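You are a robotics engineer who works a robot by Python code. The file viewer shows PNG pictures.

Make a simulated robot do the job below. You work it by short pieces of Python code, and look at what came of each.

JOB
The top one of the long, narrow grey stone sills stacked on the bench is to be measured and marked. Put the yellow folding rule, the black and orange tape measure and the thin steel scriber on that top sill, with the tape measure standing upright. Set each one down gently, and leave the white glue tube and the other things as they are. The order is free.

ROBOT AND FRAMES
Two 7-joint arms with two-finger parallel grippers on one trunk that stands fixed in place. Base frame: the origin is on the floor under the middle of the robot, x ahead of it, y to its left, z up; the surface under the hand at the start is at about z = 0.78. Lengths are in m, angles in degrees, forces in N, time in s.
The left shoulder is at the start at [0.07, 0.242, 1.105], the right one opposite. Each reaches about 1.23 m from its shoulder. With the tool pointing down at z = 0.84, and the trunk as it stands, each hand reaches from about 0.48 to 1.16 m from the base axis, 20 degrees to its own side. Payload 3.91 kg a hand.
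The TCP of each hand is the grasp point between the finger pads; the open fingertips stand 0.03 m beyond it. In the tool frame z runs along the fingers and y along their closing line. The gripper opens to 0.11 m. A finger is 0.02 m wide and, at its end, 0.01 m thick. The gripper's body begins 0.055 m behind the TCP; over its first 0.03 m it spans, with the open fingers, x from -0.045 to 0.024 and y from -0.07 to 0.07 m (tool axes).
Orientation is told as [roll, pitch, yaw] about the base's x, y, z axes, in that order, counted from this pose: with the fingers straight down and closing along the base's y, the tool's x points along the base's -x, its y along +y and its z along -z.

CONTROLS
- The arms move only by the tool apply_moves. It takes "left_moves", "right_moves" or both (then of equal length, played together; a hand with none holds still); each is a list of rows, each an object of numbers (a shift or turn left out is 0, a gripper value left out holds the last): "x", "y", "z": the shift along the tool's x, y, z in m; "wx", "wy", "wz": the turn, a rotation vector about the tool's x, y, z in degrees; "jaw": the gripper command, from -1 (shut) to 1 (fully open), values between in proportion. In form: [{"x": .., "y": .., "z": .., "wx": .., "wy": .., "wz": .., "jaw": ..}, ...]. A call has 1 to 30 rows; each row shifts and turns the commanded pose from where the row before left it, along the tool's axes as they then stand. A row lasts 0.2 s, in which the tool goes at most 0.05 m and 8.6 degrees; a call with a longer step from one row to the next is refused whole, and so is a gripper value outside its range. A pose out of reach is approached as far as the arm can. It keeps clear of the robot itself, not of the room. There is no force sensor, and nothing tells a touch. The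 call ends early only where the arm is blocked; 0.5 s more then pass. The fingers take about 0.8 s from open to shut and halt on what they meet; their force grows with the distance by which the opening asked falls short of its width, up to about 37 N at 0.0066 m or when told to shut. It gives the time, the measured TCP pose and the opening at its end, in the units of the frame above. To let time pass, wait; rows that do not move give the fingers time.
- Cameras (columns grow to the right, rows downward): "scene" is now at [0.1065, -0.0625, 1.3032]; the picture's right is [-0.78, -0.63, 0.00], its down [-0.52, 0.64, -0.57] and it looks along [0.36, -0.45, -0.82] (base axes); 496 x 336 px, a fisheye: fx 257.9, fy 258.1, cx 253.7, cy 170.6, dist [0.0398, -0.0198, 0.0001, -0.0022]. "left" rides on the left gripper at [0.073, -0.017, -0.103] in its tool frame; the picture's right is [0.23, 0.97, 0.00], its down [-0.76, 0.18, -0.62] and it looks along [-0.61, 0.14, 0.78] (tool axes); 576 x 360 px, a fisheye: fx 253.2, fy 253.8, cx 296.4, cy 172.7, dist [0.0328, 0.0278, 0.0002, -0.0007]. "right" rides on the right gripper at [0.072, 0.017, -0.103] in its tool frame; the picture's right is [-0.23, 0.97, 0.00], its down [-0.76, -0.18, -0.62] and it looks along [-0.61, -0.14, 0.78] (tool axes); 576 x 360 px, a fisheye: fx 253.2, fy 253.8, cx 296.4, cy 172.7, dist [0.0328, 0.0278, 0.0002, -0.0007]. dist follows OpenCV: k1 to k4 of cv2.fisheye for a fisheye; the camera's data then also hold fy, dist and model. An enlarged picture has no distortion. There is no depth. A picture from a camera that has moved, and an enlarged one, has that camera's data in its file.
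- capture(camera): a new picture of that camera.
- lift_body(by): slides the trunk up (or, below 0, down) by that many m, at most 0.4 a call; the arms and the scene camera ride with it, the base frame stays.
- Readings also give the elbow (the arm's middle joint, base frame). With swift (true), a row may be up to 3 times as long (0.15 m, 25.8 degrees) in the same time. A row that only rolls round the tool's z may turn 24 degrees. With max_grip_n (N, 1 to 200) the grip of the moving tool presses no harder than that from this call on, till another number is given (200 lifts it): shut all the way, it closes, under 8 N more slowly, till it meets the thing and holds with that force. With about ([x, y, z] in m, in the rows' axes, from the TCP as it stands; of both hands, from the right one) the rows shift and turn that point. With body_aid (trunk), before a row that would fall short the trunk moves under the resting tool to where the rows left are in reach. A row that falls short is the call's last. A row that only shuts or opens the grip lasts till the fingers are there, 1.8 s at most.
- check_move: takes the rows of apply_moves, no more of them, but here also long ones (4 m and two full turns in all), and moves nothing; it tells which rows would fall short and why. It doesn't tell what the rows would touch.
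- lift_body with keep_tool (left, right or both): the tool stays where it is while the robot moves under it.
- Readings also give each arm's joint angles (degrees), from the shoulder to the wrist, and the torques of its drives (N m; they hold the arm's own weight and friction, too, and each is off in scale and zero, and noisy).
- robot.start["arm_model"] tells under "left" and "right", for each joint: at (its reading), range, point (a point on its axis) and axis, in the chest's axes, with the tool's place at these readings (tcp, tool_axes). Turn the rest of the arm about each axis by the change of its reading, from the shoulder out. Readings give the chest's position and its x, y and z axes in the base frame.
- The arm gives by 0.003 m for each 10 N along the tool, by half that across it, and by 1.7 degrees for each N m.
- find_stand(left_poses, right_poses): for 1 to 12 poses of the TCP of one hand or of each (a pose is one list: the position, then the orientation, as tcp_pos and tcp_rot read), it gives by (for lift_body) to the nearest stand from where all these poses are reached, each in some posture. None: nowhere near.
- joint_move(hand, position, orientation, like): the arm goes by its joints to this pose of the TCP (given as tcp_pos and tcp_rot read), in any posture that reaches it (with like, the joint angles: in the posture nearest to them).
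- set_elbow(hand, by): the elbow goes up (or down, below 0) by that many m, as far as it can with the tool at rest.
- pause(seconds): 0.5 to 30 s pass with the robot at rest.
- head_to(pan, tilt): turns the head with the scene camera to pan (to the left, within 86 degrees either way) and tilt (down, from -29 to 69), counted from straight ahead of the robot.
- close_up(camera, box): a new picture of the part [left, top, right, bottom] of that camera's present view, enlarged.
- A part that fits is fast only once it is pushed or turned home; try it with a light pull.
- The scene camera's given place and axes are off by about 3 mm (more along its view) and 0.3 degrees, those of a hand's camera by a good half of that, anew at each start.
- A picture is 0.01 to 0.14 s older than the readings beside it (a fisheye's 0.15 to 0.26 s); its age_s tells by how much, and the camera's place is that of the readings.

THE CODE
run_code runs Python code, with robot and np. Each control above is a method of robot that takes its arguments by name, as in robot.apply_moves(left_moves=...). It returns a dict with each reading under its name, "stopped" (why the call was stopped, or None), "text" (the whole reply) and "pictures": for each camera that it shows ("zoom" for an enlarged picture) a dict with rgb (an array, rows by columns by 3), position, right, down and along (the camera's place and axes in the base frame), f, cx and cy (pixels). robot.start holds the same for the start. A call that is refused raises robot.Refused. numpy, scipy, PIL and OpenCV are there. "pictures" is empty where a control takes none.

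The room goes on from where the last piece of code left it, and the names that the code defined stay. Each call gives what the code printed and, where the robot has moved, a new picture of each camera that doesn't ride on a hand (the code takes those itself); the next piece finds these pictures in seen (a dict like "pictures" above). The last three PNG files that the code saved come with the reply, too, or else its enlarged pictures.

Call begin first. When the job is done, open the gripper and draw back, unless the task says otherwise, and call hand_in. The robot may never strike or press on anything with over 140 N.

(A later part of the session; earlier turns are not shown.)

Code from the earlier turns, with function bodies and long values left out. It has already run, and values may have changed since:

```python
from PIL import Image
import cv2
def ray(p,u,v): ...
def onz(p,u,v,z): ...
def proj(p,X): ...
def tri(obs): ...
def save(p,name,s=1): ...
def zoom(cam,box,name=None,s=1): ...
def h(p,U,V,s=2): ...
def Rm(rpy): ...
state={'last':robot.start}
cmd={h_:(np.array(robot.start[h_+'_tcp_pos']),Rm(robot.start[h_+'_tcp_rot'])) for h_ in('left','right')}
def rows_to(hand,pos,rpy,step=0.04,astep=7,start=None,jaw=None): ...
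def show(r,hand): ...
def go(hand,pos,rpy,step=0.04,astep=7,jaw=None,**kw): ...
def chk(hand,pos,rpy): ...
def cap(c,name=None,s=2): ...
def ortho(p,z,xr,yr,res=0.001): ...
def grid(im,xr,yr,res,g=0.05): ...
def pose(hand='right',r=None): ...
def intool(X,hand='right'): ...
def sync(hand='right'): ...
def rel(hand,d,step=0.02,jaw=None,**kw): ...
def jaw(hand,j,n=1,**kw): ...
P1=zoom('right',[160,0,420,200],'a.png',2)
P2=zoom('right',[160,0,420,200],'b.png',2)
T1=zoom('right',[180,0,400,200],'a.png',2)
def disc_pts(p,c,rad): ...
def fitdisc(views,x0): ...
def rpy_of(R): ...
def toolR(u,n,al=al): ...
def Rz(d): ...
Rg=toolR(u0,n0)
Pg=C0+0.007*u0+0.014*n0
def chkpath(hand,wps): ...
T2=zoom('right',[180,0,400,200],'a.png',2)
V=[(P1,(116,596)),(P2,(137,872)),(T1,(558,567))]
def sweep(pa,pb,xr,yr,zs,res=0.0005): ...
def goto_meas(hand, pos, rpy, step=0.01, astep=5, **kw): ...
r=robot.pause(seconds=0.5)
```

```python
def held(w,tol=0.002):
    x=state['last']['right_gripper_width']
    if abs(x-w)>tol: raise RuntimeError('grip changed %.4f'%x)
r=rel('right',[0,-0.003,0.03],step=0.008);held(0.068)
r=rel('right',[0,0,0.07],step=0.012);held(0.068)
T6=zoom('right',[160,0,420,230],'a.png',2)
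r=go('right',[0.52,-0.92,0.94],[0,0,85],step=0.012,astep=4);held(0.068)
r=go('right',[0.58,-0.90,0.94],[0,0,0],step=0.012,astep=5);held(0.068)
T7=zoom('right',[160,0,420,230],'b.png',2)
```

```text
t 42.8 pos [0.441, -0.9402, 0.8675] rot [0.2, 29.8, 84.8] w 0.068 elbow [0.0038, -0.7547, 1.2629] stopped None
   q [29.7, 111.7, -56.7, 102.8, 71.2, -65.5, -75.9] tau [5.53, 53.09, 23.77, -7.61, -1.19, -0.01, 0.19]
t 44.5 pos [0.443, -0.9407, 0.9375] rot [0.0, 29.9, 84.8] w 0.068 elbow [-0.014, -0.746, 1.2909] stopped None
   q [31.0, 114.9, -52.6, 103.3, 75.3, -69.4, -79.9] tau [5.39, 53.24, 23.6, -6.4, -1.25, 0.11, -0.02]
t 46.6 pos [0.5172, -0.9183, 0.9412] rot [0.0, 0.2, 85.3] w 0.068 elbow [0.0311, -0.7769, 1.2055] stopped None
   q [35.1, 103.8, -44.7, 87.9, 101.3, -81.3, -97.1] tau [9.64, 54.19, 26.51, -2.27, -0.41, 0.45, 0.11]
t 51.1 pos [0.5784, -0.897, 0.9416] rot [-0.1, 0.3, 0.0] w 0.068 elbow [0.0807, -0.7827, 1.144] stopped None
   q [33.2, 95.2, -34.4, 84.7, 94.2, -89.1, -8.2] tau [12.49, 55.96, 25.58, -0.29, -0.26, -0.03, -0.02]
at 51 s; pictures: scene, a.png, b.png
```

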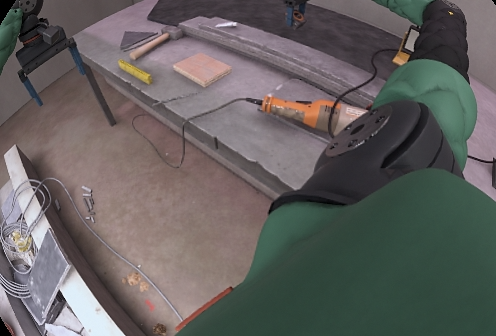

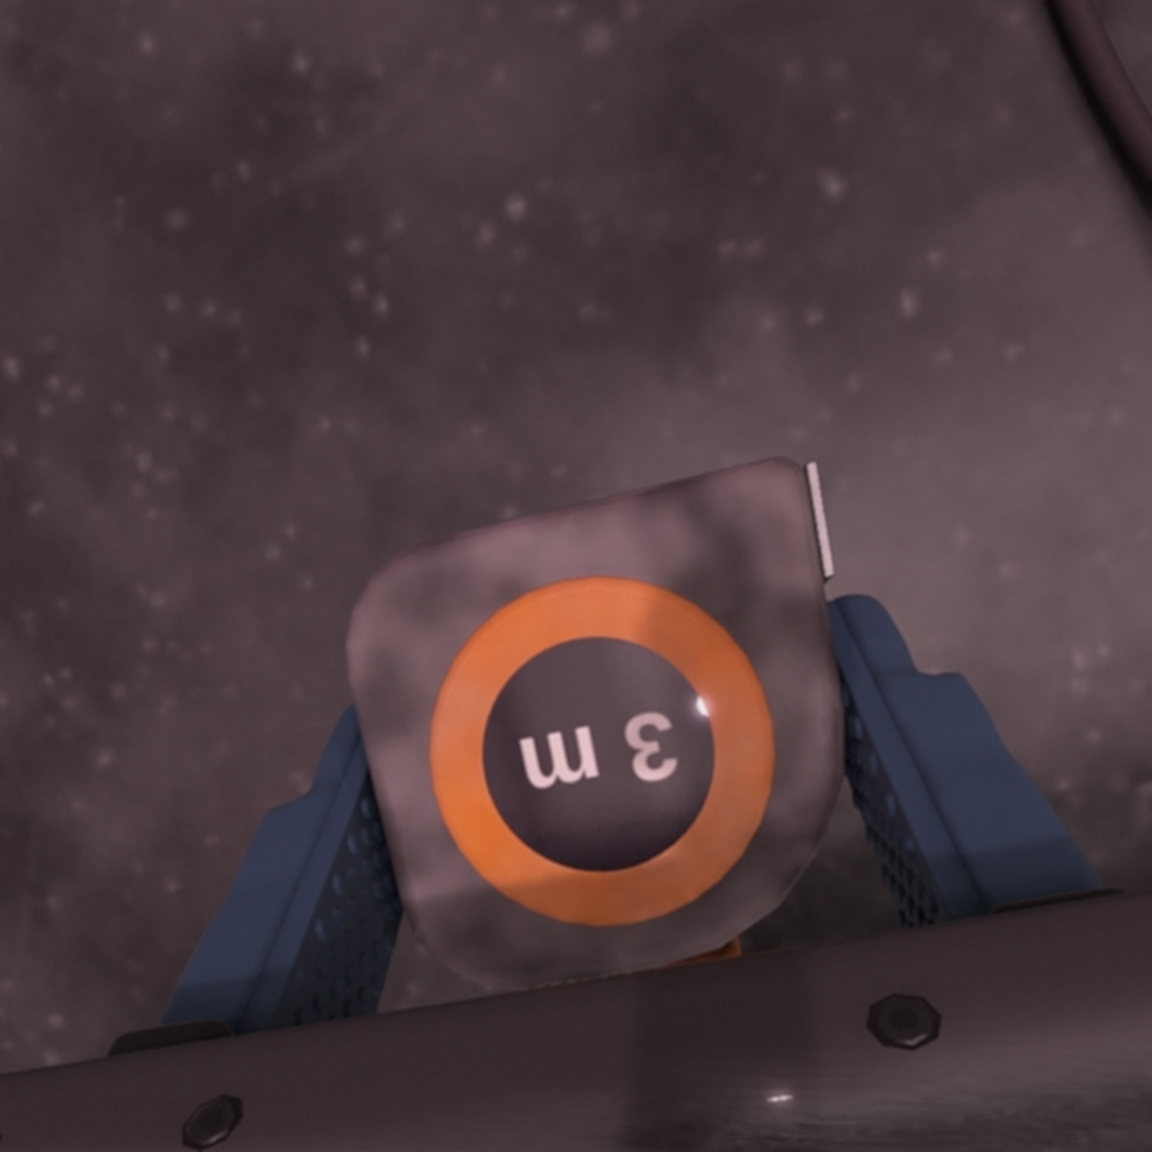

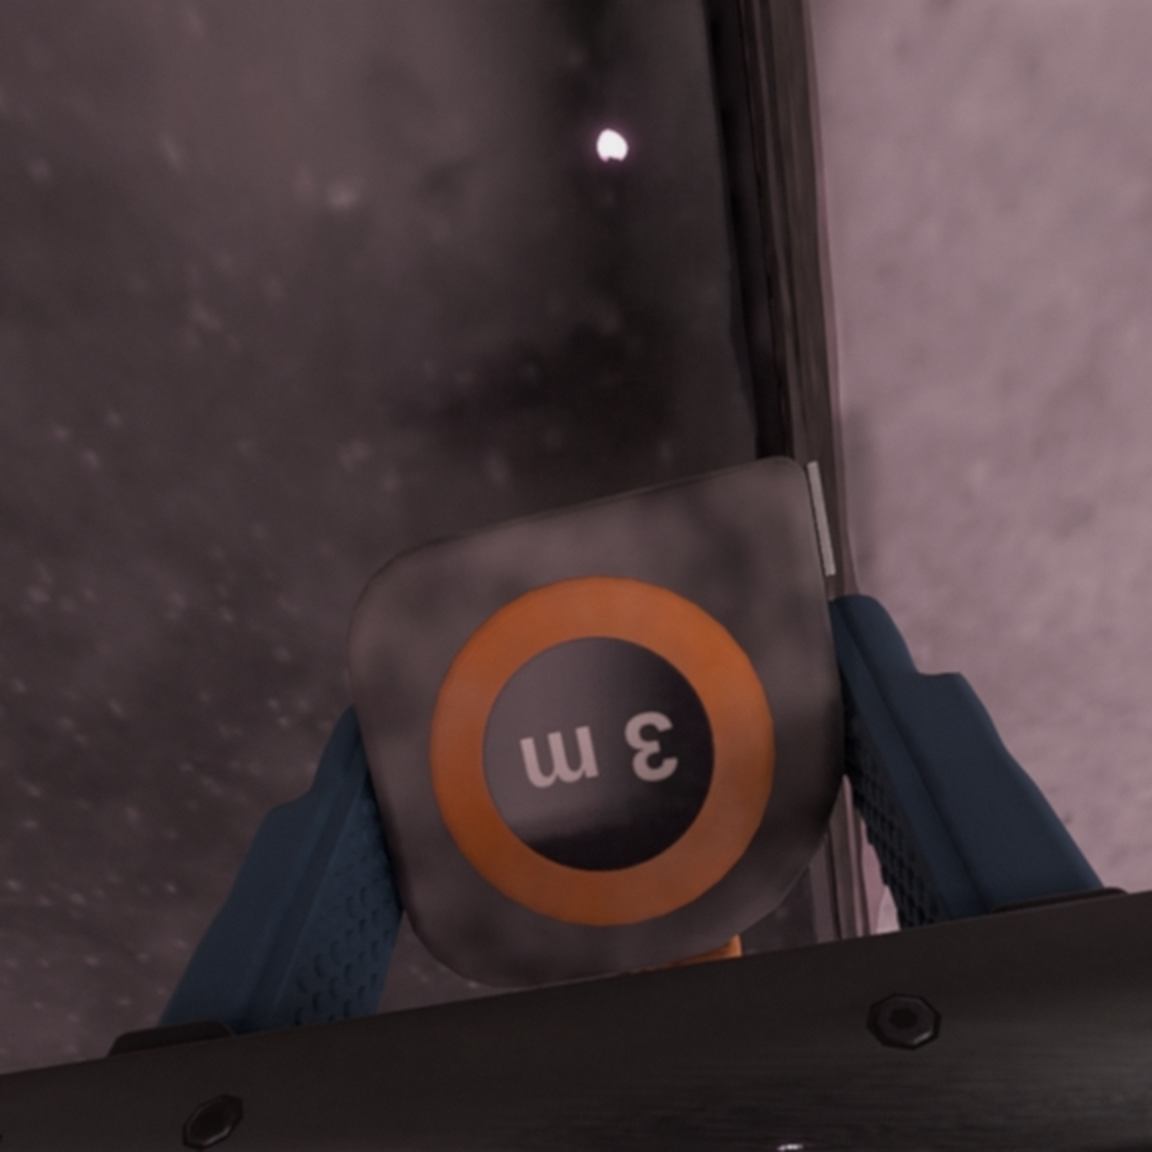

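```python
r=go('right',[0.62,-0.87,0.945],[0,0,-90],step=0.012,astep=5);held(0.068)
r=go('right',[0.64,-0.84,0.95],[0,-20,-90],step=0.012,astep=4);held(0.068)
if r['right_elbow'][2]>1.12:
    r=go('right',[0.66,-0.81,0.95],[0,-40,-90],step=0.012,astep=4);held(0.068)
T8=cap('right','a.png')
```

```text
t 55.0 pos [0.6197, -0.8668, 0.9475] rot [-0.3, 0.2, -90.2] w 0.068 elbow [0.1193, -0.7808, 1.0933] stopped None
   q [35.6, 87.7, -28.7, 84.0, 87.2, -96.4, 85.3] tau [15.1, 52.45, 26.6, 4.42, -0.4, 0.12, -0.11]
t 56.5 pos [0.6378, -0.8368, 0.9518] rot [0.0, -20.1, -90.3] w 0.068 elbow [0.1302, -0.7793, 1.0771] stopped None
   q [37.2, 85.8, -30.0, 93.8, 66.5, -98.6, 93.3] tau [16.09, 46.88, 26.08, 3.2, -0.94, 0.15, 0.18]
at 56 s; pictures: scene, a.png
```

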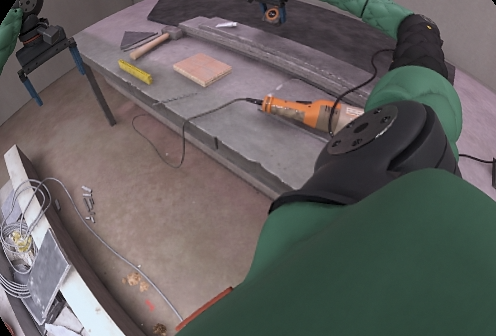

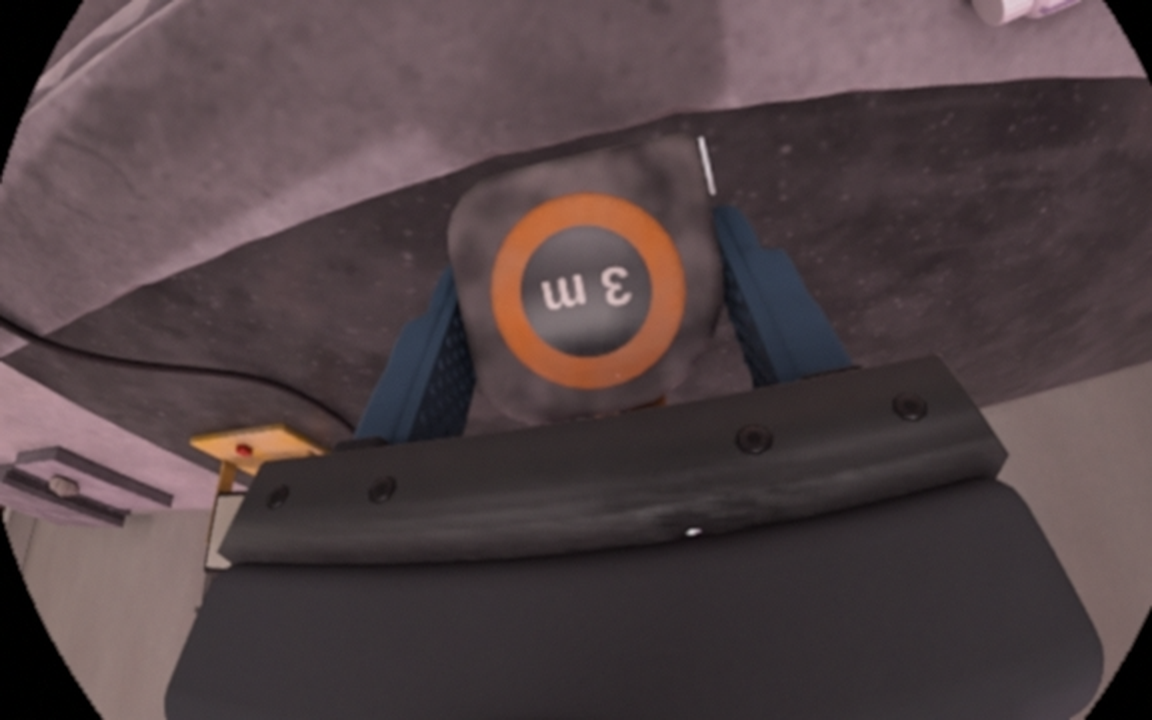

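```python
r=robot.set_elbow(hand='right',by=0.17);state['last']=r;show(r,'right');held(0.068)
r=go('right',[0.66,-0.81,0.95],[0,-40,-90],step=0.012,astep=4);held(0.068)
if r['right_elbow'][2]>1.12:
    r=go('right',[0.67,-0.785,0.95],[0,-60,-90],step=0.012,astep=4);held(0.068)
T9=cap('right','a.png')
T9s=zoom('scene',[190,0,330,100],'b.png',2)
```

```text
t 61.8 pos [0.6361, -0.837, 0.953] rot [0.1, -20.1, -90.3] w 0.068 elbow [0.1253, -0.7823, 1.1313] stopped None
   q [121.3, 87.5, -120.3, 93.8, 71.0, -92.5, 95.7] tau [15.97, -32.17, 27.37, 0.5, -1.13, 0.28, -0.27]
t 63.5 pos [0.6588, -0.8067, 0.9518] rot [0.2, -40.1, -90.3] w 0.068 elbow [0.1575, -0.7763, 1.1342] stopped None
   q [119.4, 83.8, -122.2, 100.2, 53.4, -96.9, 104.7] tau [18.02, -27.22, 26.76, -0.38, -1.55, 0.04, 0.09]
t 65.0 pos [0.6687, -0.7837, 0.9515] rot [0.6, -60.0, -90.6] w 0.068 elbow [0.1906, -0.7694, 1.1451] stopped None
   q [115.7, 79.9, -124.8, 104.2, 36.1, -103.8, 111.4] tau [19.42, -24.27, 24.49, -0.43, -1.79, -0.14, 0.28]
at 65 s; pictures: scene, a.png, b.png
```

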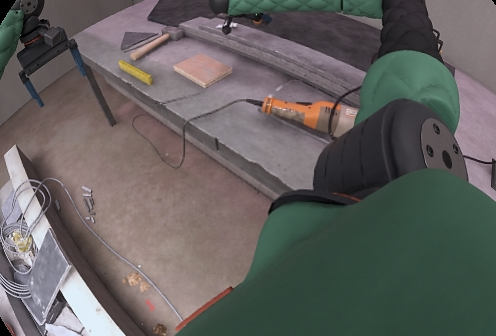

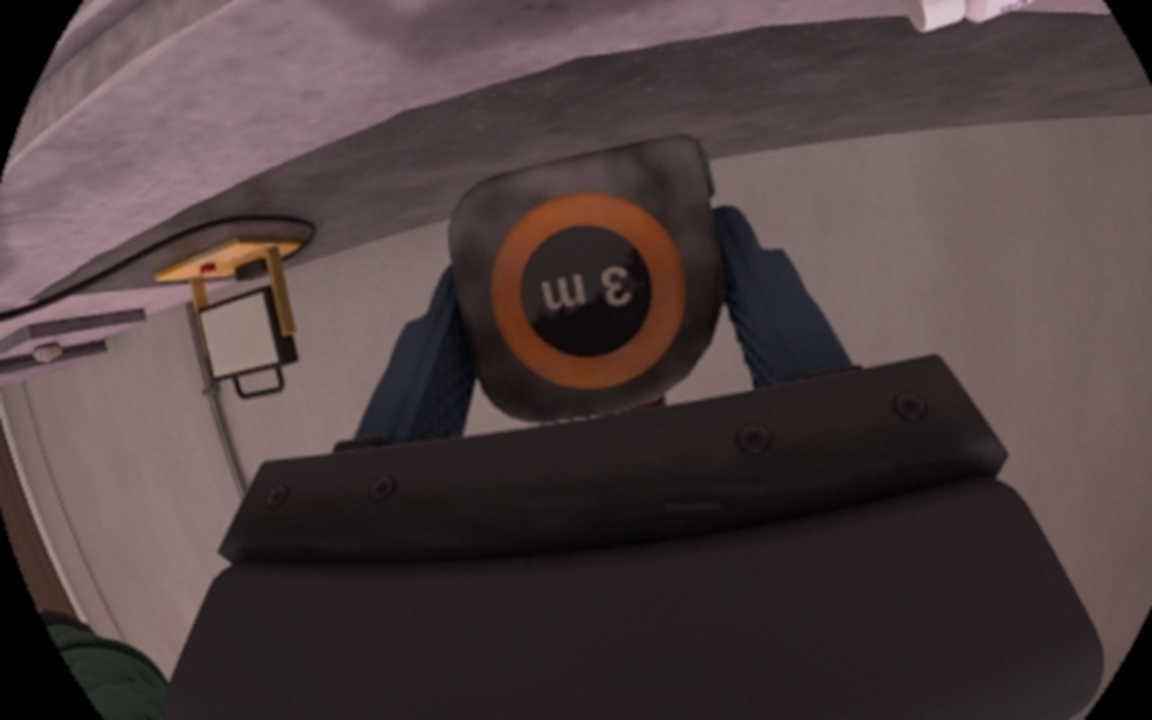

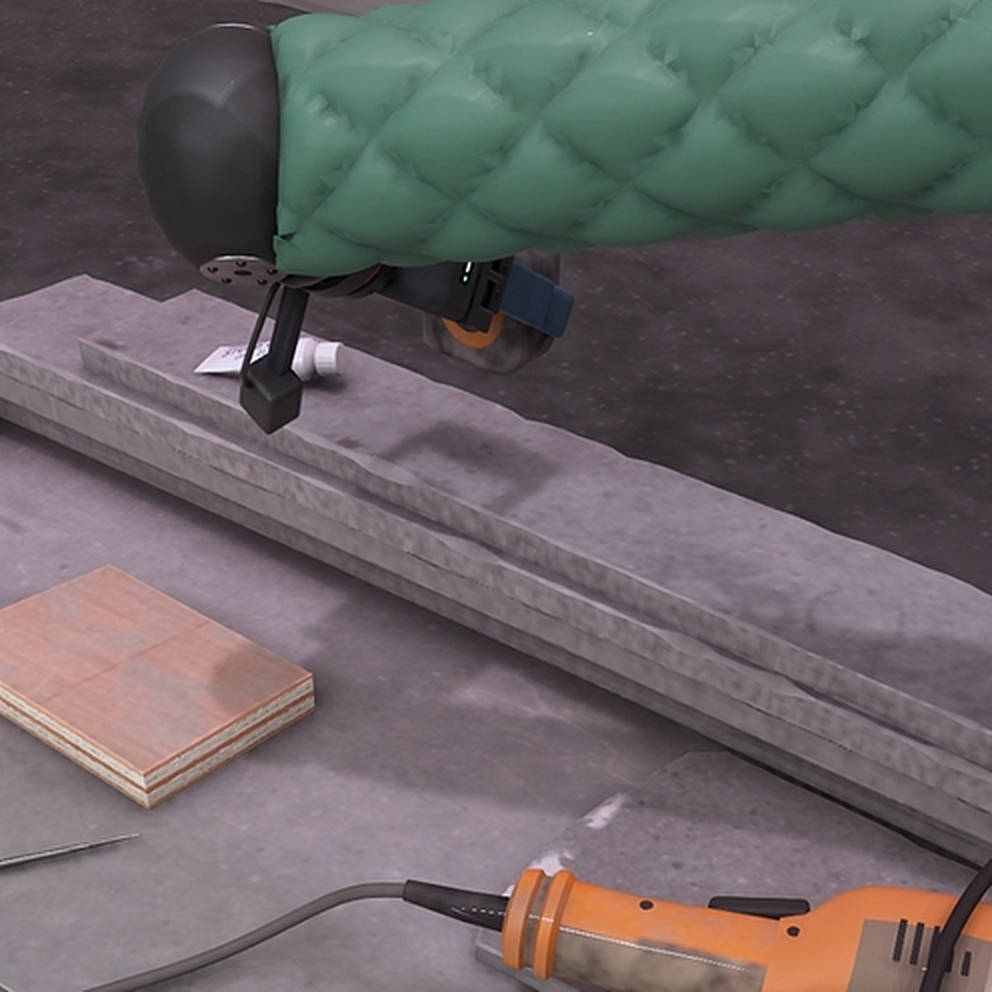

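```python
r=goto_meas('right',[0.67,-0.782,0.912],[0,-60,-90],step=0.008);held(0.068)
r=robot.pause(seconds=0.5);state['last']=r;show(r,'right')
T10=zoom('right',[160,0,420,230],'a.png',2)
T10s=zoom('scene',[225,10,285,60],'b.png',2)
print(T10['position'],T10['along'])
```

```text
t 67.1 pos [0.6705, -0.7813, 0.9112] rot [0.5, -60.0, -90.6] w 0.068 elbow [0.2003, -0.7668, 1.1421] stopped None
   q [111.6, 79.0, -124.9, 103.6, 35.9, -102.0, 115.0] tau [19.53, -20.03, 25.27, 0.27, -1.96, -0.2, 0.13]
t 67.6 pos [0.6705, -0.7813, 0.9112] rot [0.5, -60.0, -90.6] w 0.068 elbow [0.2003, -0.7668, 1.1421] stopped None
   q [111.6, 79.0, -124.9, 103.6, 35.9, -102.0, 115.0] tau [20.42, -18.5, 24.8, -0.99, -2.03, -0.1, 0.23]
[ 0.6875 -0.6546  0.902 ] [-0.1462 -0.9799  0.1359]
at 68 s; pictures: scene, a.png, b.png
```

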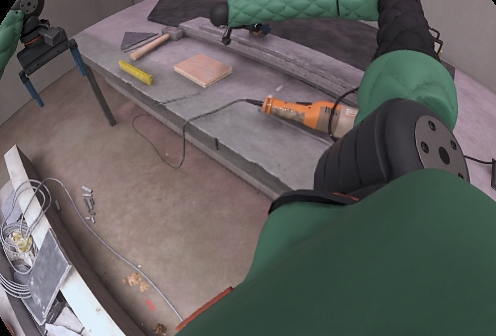

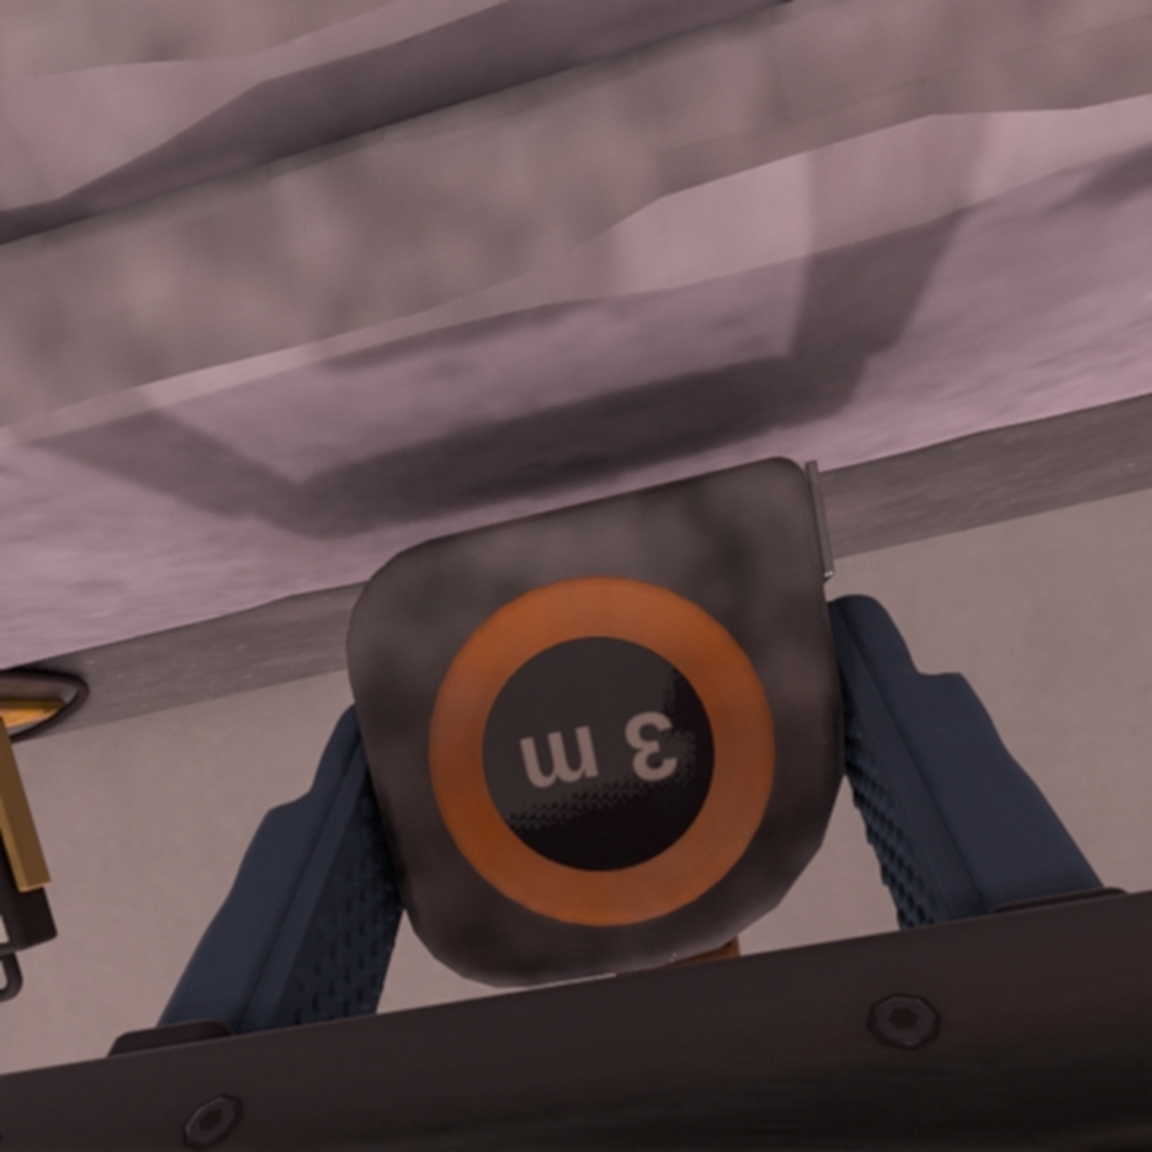

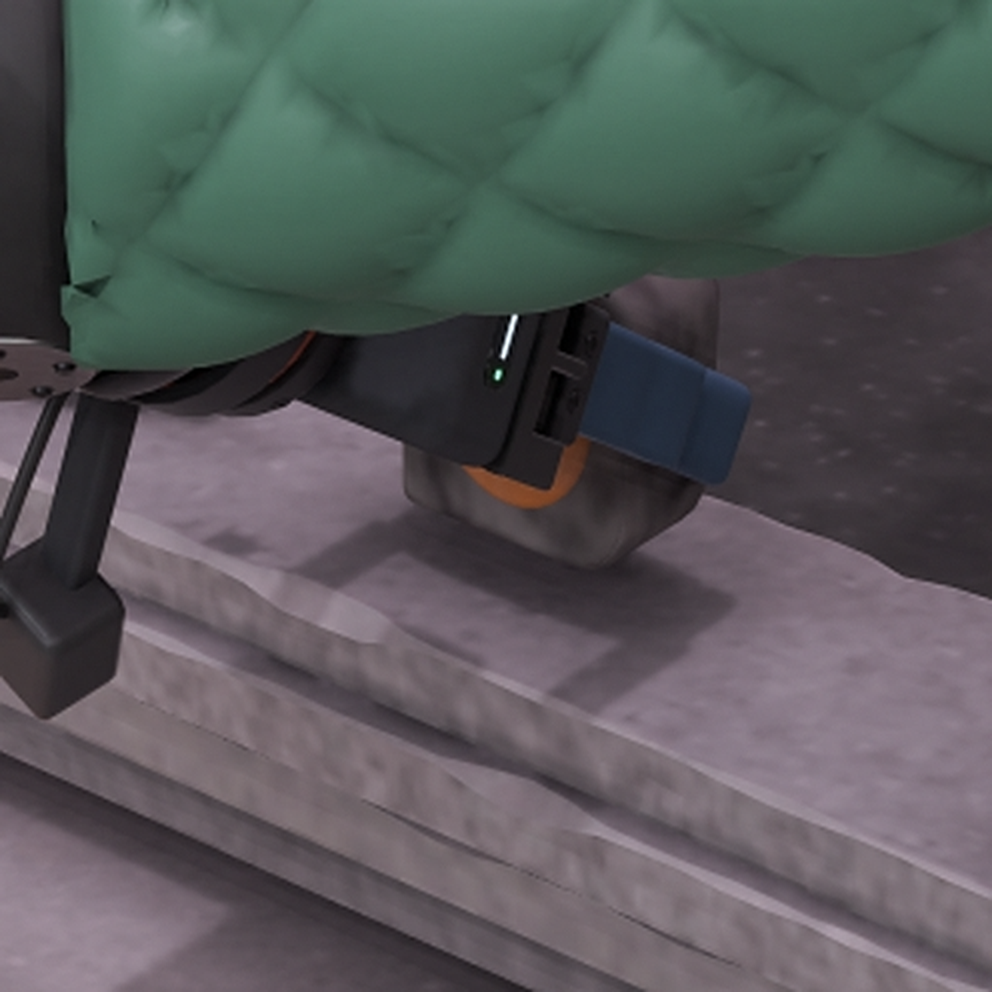

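```python
def ony(p,u,v,y):
    o,d=ray(p,u,v); return o+d*(y-o[1])/d[1]
for a in [(420,546),(550,512),(760,459),(400,448),(550,408),(760,362)]:
    print(a,ony(*h(T10,*a),-0.779))
print('sill front edge',[ony(*h(T10,*a),-0.748) for a in [(100,424),(300,364),(1100,160)]])
print('sill back edge',[ony(*h(T10,*a),-0.846) for a in [(100,648),(300,596),(1100,404)]])
r=rel('right',[0,0,-0.006],step=0.003)
T11=zoom('right',[160,0,420,230],'a.png',2)
```

```text
(420, 546) [ 0.6514 -0.779   0.8724]
(550, 512) [ 0.6703 -0.779   0.8721]
(760, 459) [ 0.6989 -0.779   0.8719]
(400, 448) [ 0.6517 -0.779   0.8592]
(550, 408) [ 0.6731 -0.779   0.8592]
(760, 362) [ 0.701  -0.779   0.8603]
sill front edge [array([ 0.629 , -0.748 ,  0.8599]), array([ 0.6523, -0.748 ,  0.8595]), array([ 0.73  , -0.748 ,  0.8613])]
sill back edge [array([ 0.5533, -0.846 ,  0.8614]), array([ 0.603 , -0.846 ,  0.8606]), array([ 0.7696, -0.846 ,  0.8608])]
t 68.5 pos [0.6706, -0.7812, 0.9076] rot [0.5, -60.0, -90.6] w 0.068 elbow [0.2029, -0.7646, 1.1393] stopped None
   q [111.2, 78.8, -124.9, 103.2, 35.9, -101.6, 115.3] tau [19.91, -20.01, 25.42, 0.13, -2.15, -0.26, 0.03]
at 69 s; pictures: scene, a.png
```

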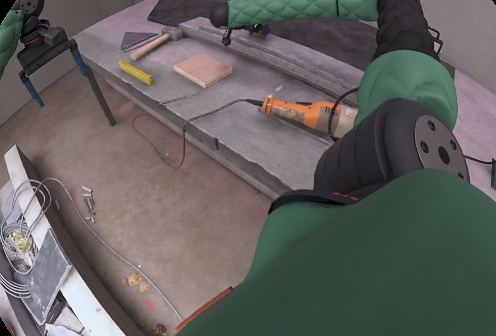

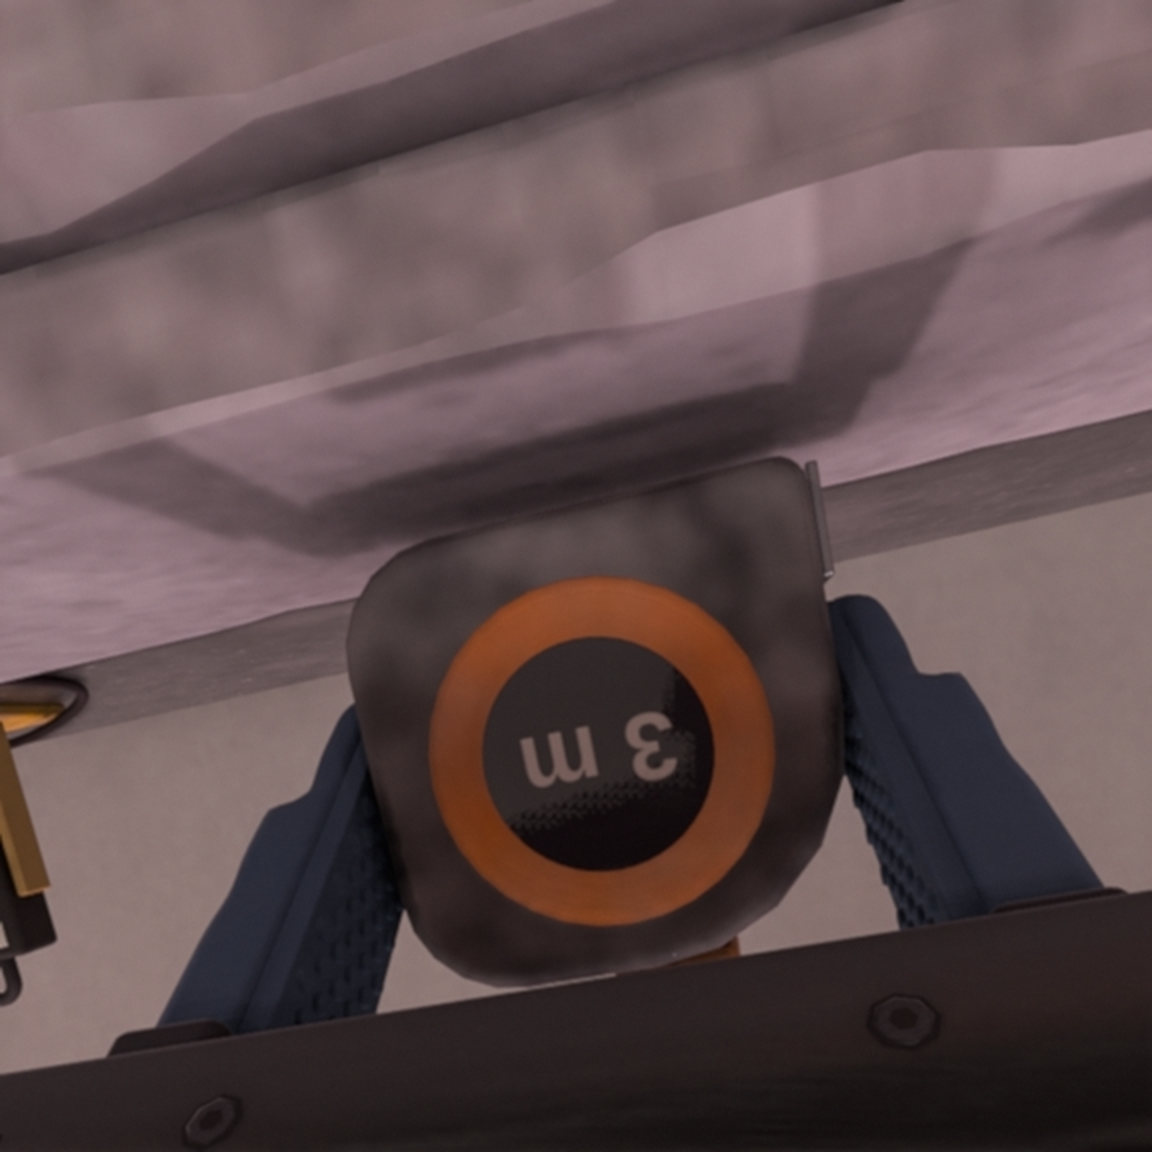

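```python
ims=[]
for i in range(3):
    r=rel('right',[0,0,-0.003],step=0.0015)
    p=zoom('right',[160,0,420,230]);ims.append(p['rgb'][130:330,120:470])
print(cmd['right'][0])
Image.fromarray(np.vstack(ims)).resize((875,1500),Image.LANCZOS).save('a.png')
```

```text
t 69.4 pos [0.6707, -0.7813, 0.9047] rot [0.6, -60.0, -90.6] w 0.068 elbow [0.202, -0.7673, 1.1372] stopped None
   q [110.9, 78.9, -124.9, 103.4, 35.8, -101.5, 115.6] tau [20.33, -17.44, 25.77, -0.03, -2.0, -0.14, 0.08]
t 70.3 pos [0.6701, -0.7814, 0.9014] rot [0.5, -60.0, -90.6] w 0.068 elbow [0.204, -0.7691, 1.1387] stopped None
   q [110.5, 78.8, -124.9, 103.3, 35.7, -101.4, 115.9] tau [19.66, -17.75, 24.34, -0.41, -1.85, -0.31, 0.12]
t 71.1 pos [0.6699, -0.7817, 0.9012] rot [0.3, -60.4, -90.5] w 0.068 elbow [0.204, -0.7691, 1.1387] stopped None
   q [110.4, 78.8, -124.9, 103.2, 35.6, -101.3, 115.9] tau [15.48, -18.39, 19.92, 1.31, 0.19, 0.33, -0.01]
[ 0.6713 -0.7833  0.8955]
at 71 s; pictures: scene, a.png
```

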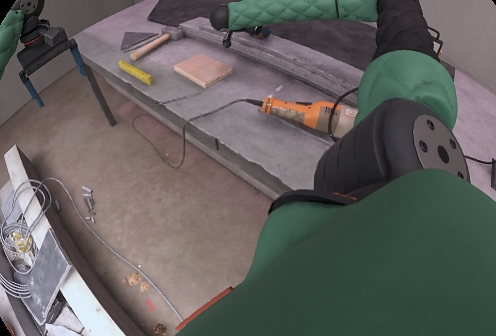

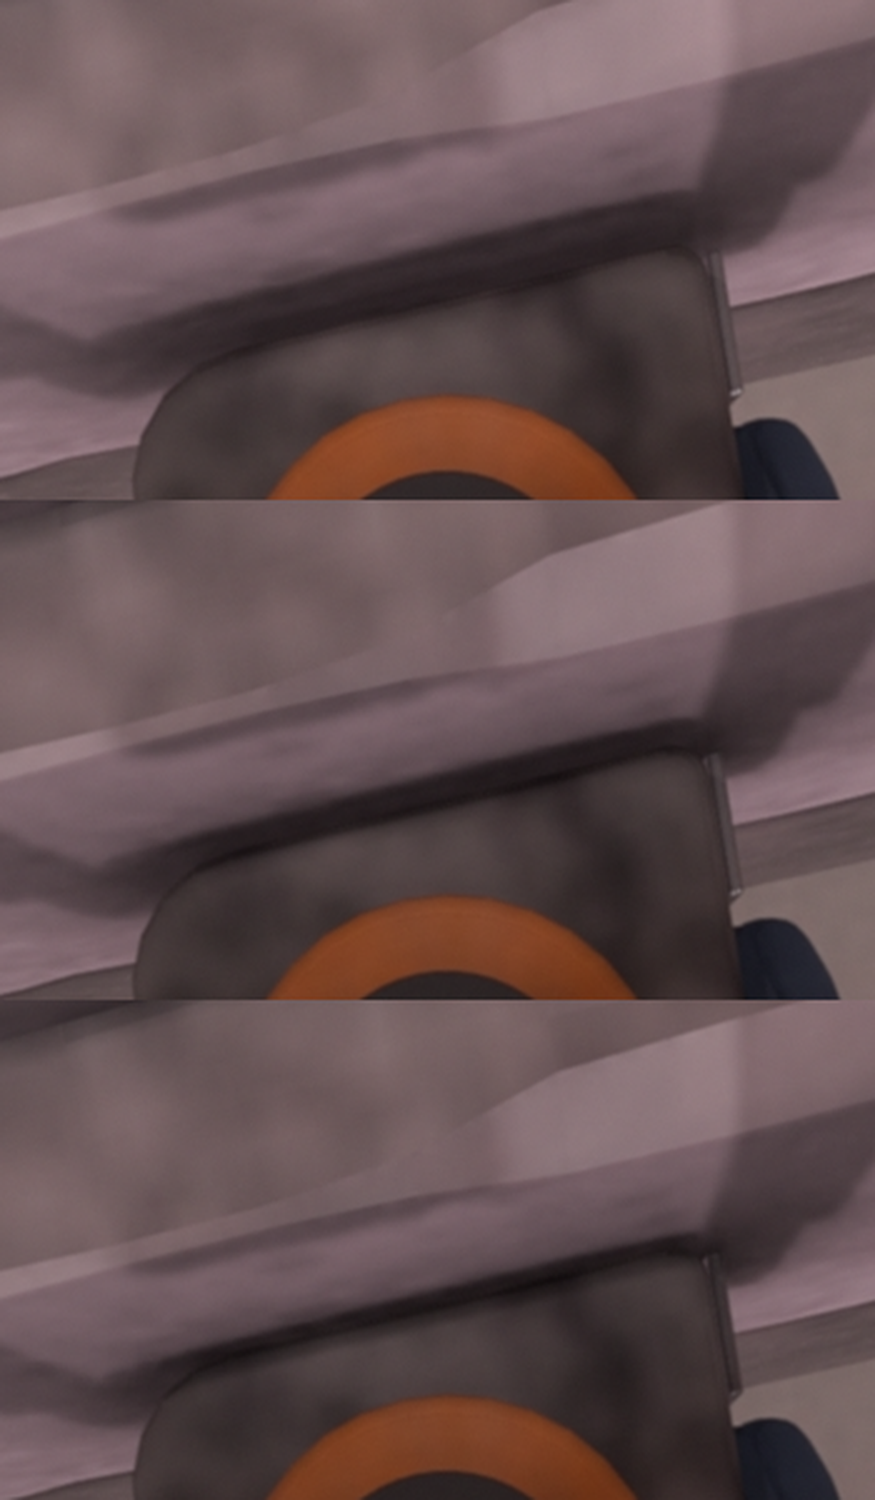

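```python
r=rel('right',[0,0,0.0015],step=0.0015)
def J(w): return 2*w/0.11-1
r=robot.apply_moves(right_moves=[dict(jaw=J(w)) for w in (0.064,0.068,0.072,0.076,0.082,0.09,0.098)]);state['last']=r;show(r,'right')
r=robot.pause(seconds=0.7);state['last']=r;show(r,'right')
T12=zoom('right',[160,0,420,230],'a.png',2)
```

```text
t 71.6 pos [0.6718, -0.7803, 0.9007] rot [0.0, -60.3, -90.3] w 0.068 elbow [0.2077, -0.7666, 1.1363] stopped None
   q [110.3, 78.6, -124.8, 103.0, 35.8, -101.4, 115.8] tau [18.84, -18.89, 22.16, 0.88, -0.64, 0.31, 0.16]
t 74.2 pos [0.671, -0.7814, 0.9003] rot [-0.5, -59.9, -89.9] w 0.0975 elbow [0.2058, -0.765, 1.1386] stopped None
   q [110.2, 78.6, -124.7, 103.0, 36.0, -101.3, 115.6] tau [18.47, -16.92, 23.19, 0.46, -1.48, -0.14, 0.03]
t 74.9 pos [0.6709, -0.7815, 0.9003] rot [-0.3, -59.9, -89.9] w 0.0975 elbow [0.2058, -0.765, 1.1386] stopped None
   q [110.2, 78.6, -124.7, 103.0, 36.0, -101.3, 115.6] tau [19.42, -17.85, 23.65, 0.26, -1.43, 0.08, -0.02]
at 75 s; pictures: scene, a.png
```

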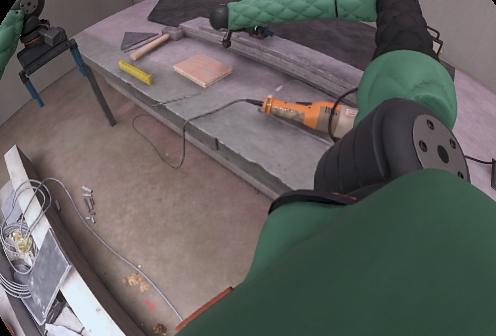

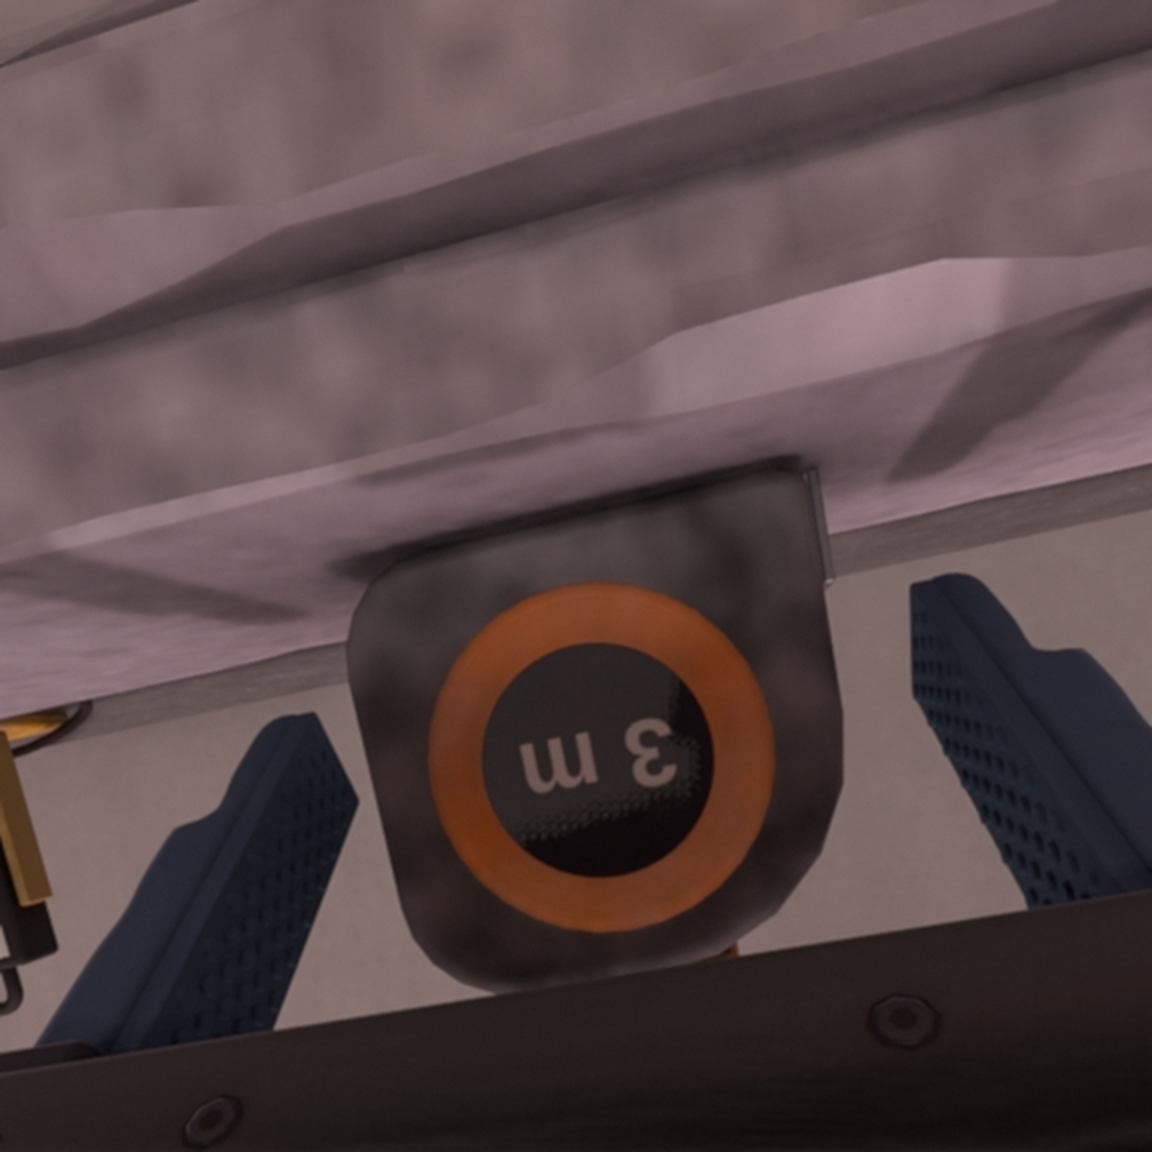

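```python
r=rel('right',[0,0.04,0.04],step=0.012)
r=rel('right',[0,0.01,0.06],step=0.02)
chk('right',[0.70,-0.66,1.03],[0,0,-90])
r=go('right',[0.70,-0.66,1.03],[0,0,-90],step=0.025,astep=5)
A1=cap('right','a.png')
A1s=zoom('scene',[190,0,330,100],'b.png',2)
```

```text
t 76.3 pos [0.6721, -0.7417, 0.9394] rot [-0.3, -59.9, -89.9] w 0.0975 elbow [0.2099, -0.7639, 1.1433] stopped None
   q [111.4, 78.0, -121.8, 106.8, 37.5, -106.9, 115.1] tau [19.05, -17.14, 22.93, 0.21, -0.99, -0.12, 0.17]
t 77.5 pos [0.6716, -0.732, 0.9981] rot [-0.4, -59.8, -89.7] w 0.0975 elbow [0.2053, -0.7632, 1.1544] stopped None
   q [113.6, 78.2, -118.2, 107.9, 38.2, -110.7, 110.9] tau [17.73, -18.85, 23.74, -0.25, -1.39, -0.13, 0.22]
every row is in reach
t 80.4 pos [0.6996, -0.6587, 1.0317] rot [0.0, -0.3, -90.2] w 0.0975 elbow [0.2064, -0.766, 1.1528] stopped None
   q [114.0, 78.3, -104.3, 95.9, 95.1, -98.2, 107.4] tau [19.37, -22.15, 25.2, -0.79, -0.35, 0.13, 0.05]
at 80 s; pictures: scene, a.png, b.png
```

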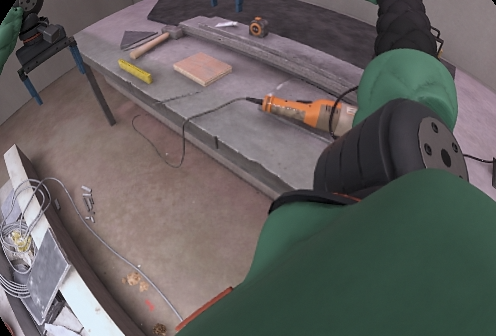

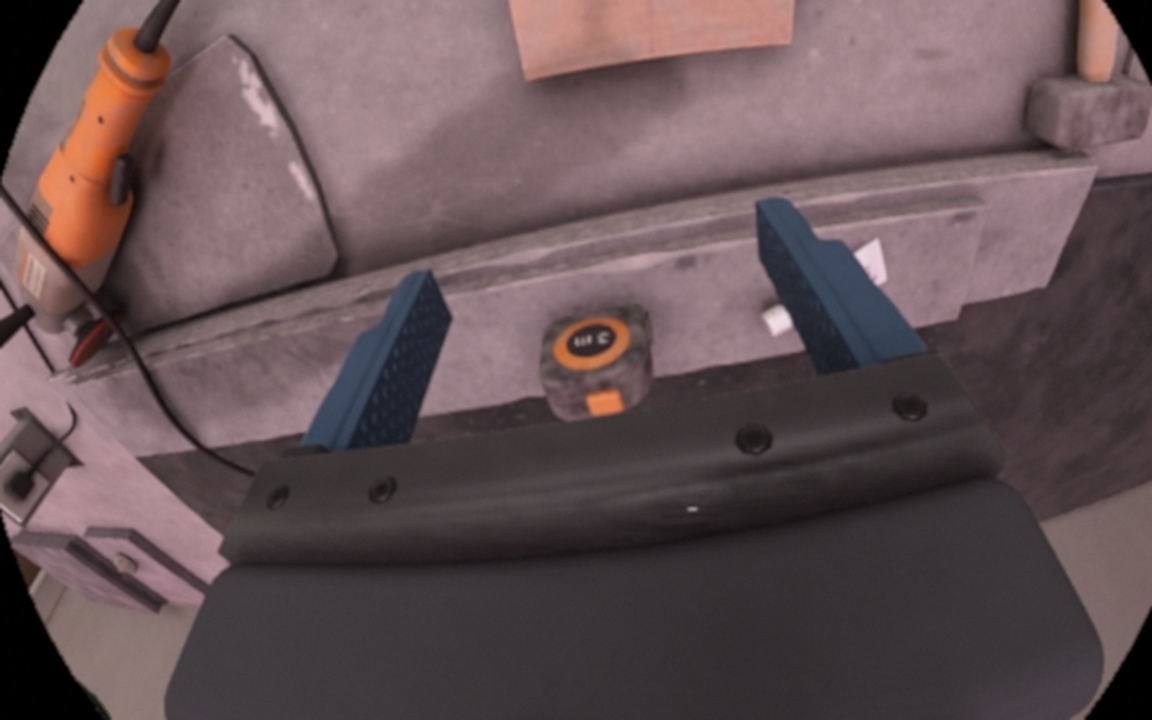

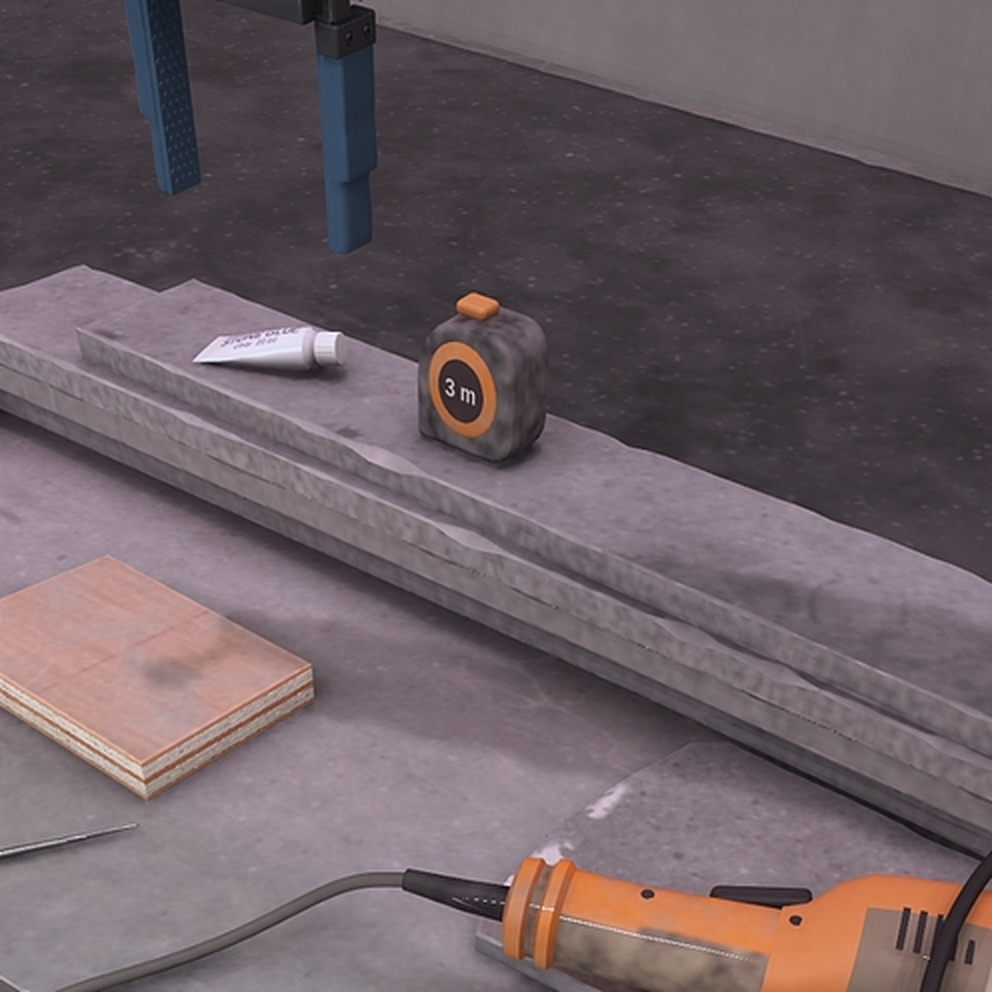

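```python
chkpath('right',[([0.80,-0.52,1.03],[0,0,0]),([0.88,-0.42,1.0],[0,0,0]),([0.98,-0.42,0.9],[0,0,0]),([0.98,-0.42,0.82],[0,0,0])])
r=go('right',[0.80,-0.52,1.03],[0,0,0],step=0.025,astep=7)
r=go('right',[0.93,-0.42,1.0],[0,0,0],step=0.025)
r=robot.pause(seconds=0.5);state['last']=r;show(r,'right')
U1=zoom('right',[160,0,420,230],'a.png',2)
U1s=zoom('scene',[105,45,165,95],'b.png',2)
```

```text
9 every row is in reach
t 83.4 pos [0.7991, -0.5184, 1.0328] rot [-0.1, 0.3, -0.2] w 0.0975 elbow [0.3311, -0.7117, 1.1899] stopped None
   q [109.9, 63.6, -103.5, 91.8, 98.5, -94.1, 27.6] tau [26.28, -12.87, 26.08, -3.64, -0.39, 0.19, 0.31]
t 85.4 pos [0.9293, -0.419, 1.0042] rot [0.0, 0.3, -0.3] w 0.0975 elbow [0.456, -0.6123, 1.1966] stopped None
   q [103.7, 46.9, -102.0, 75.3, 99.1, -90.3, 27.8] tau [34.63, -8.5, 22.91, -1.43, -0.32, 0.11, -0.06]
t 85.9 pos [0.9303, -0.4181, 1.0033] rot [0.0, 0.3, -0.2] w 0.0975 elbow [0.4632, -0.6138, 1.1996] stopped None
   q [103.6, 46.8, -101.9, 75.1, 99.1, -90.3, 27.7] tau [35.62, -7.08, 23.05, -3.07, -0.25, 0.24, 0.13]
at 86 s; pictures: scene, a.png, b.png
```

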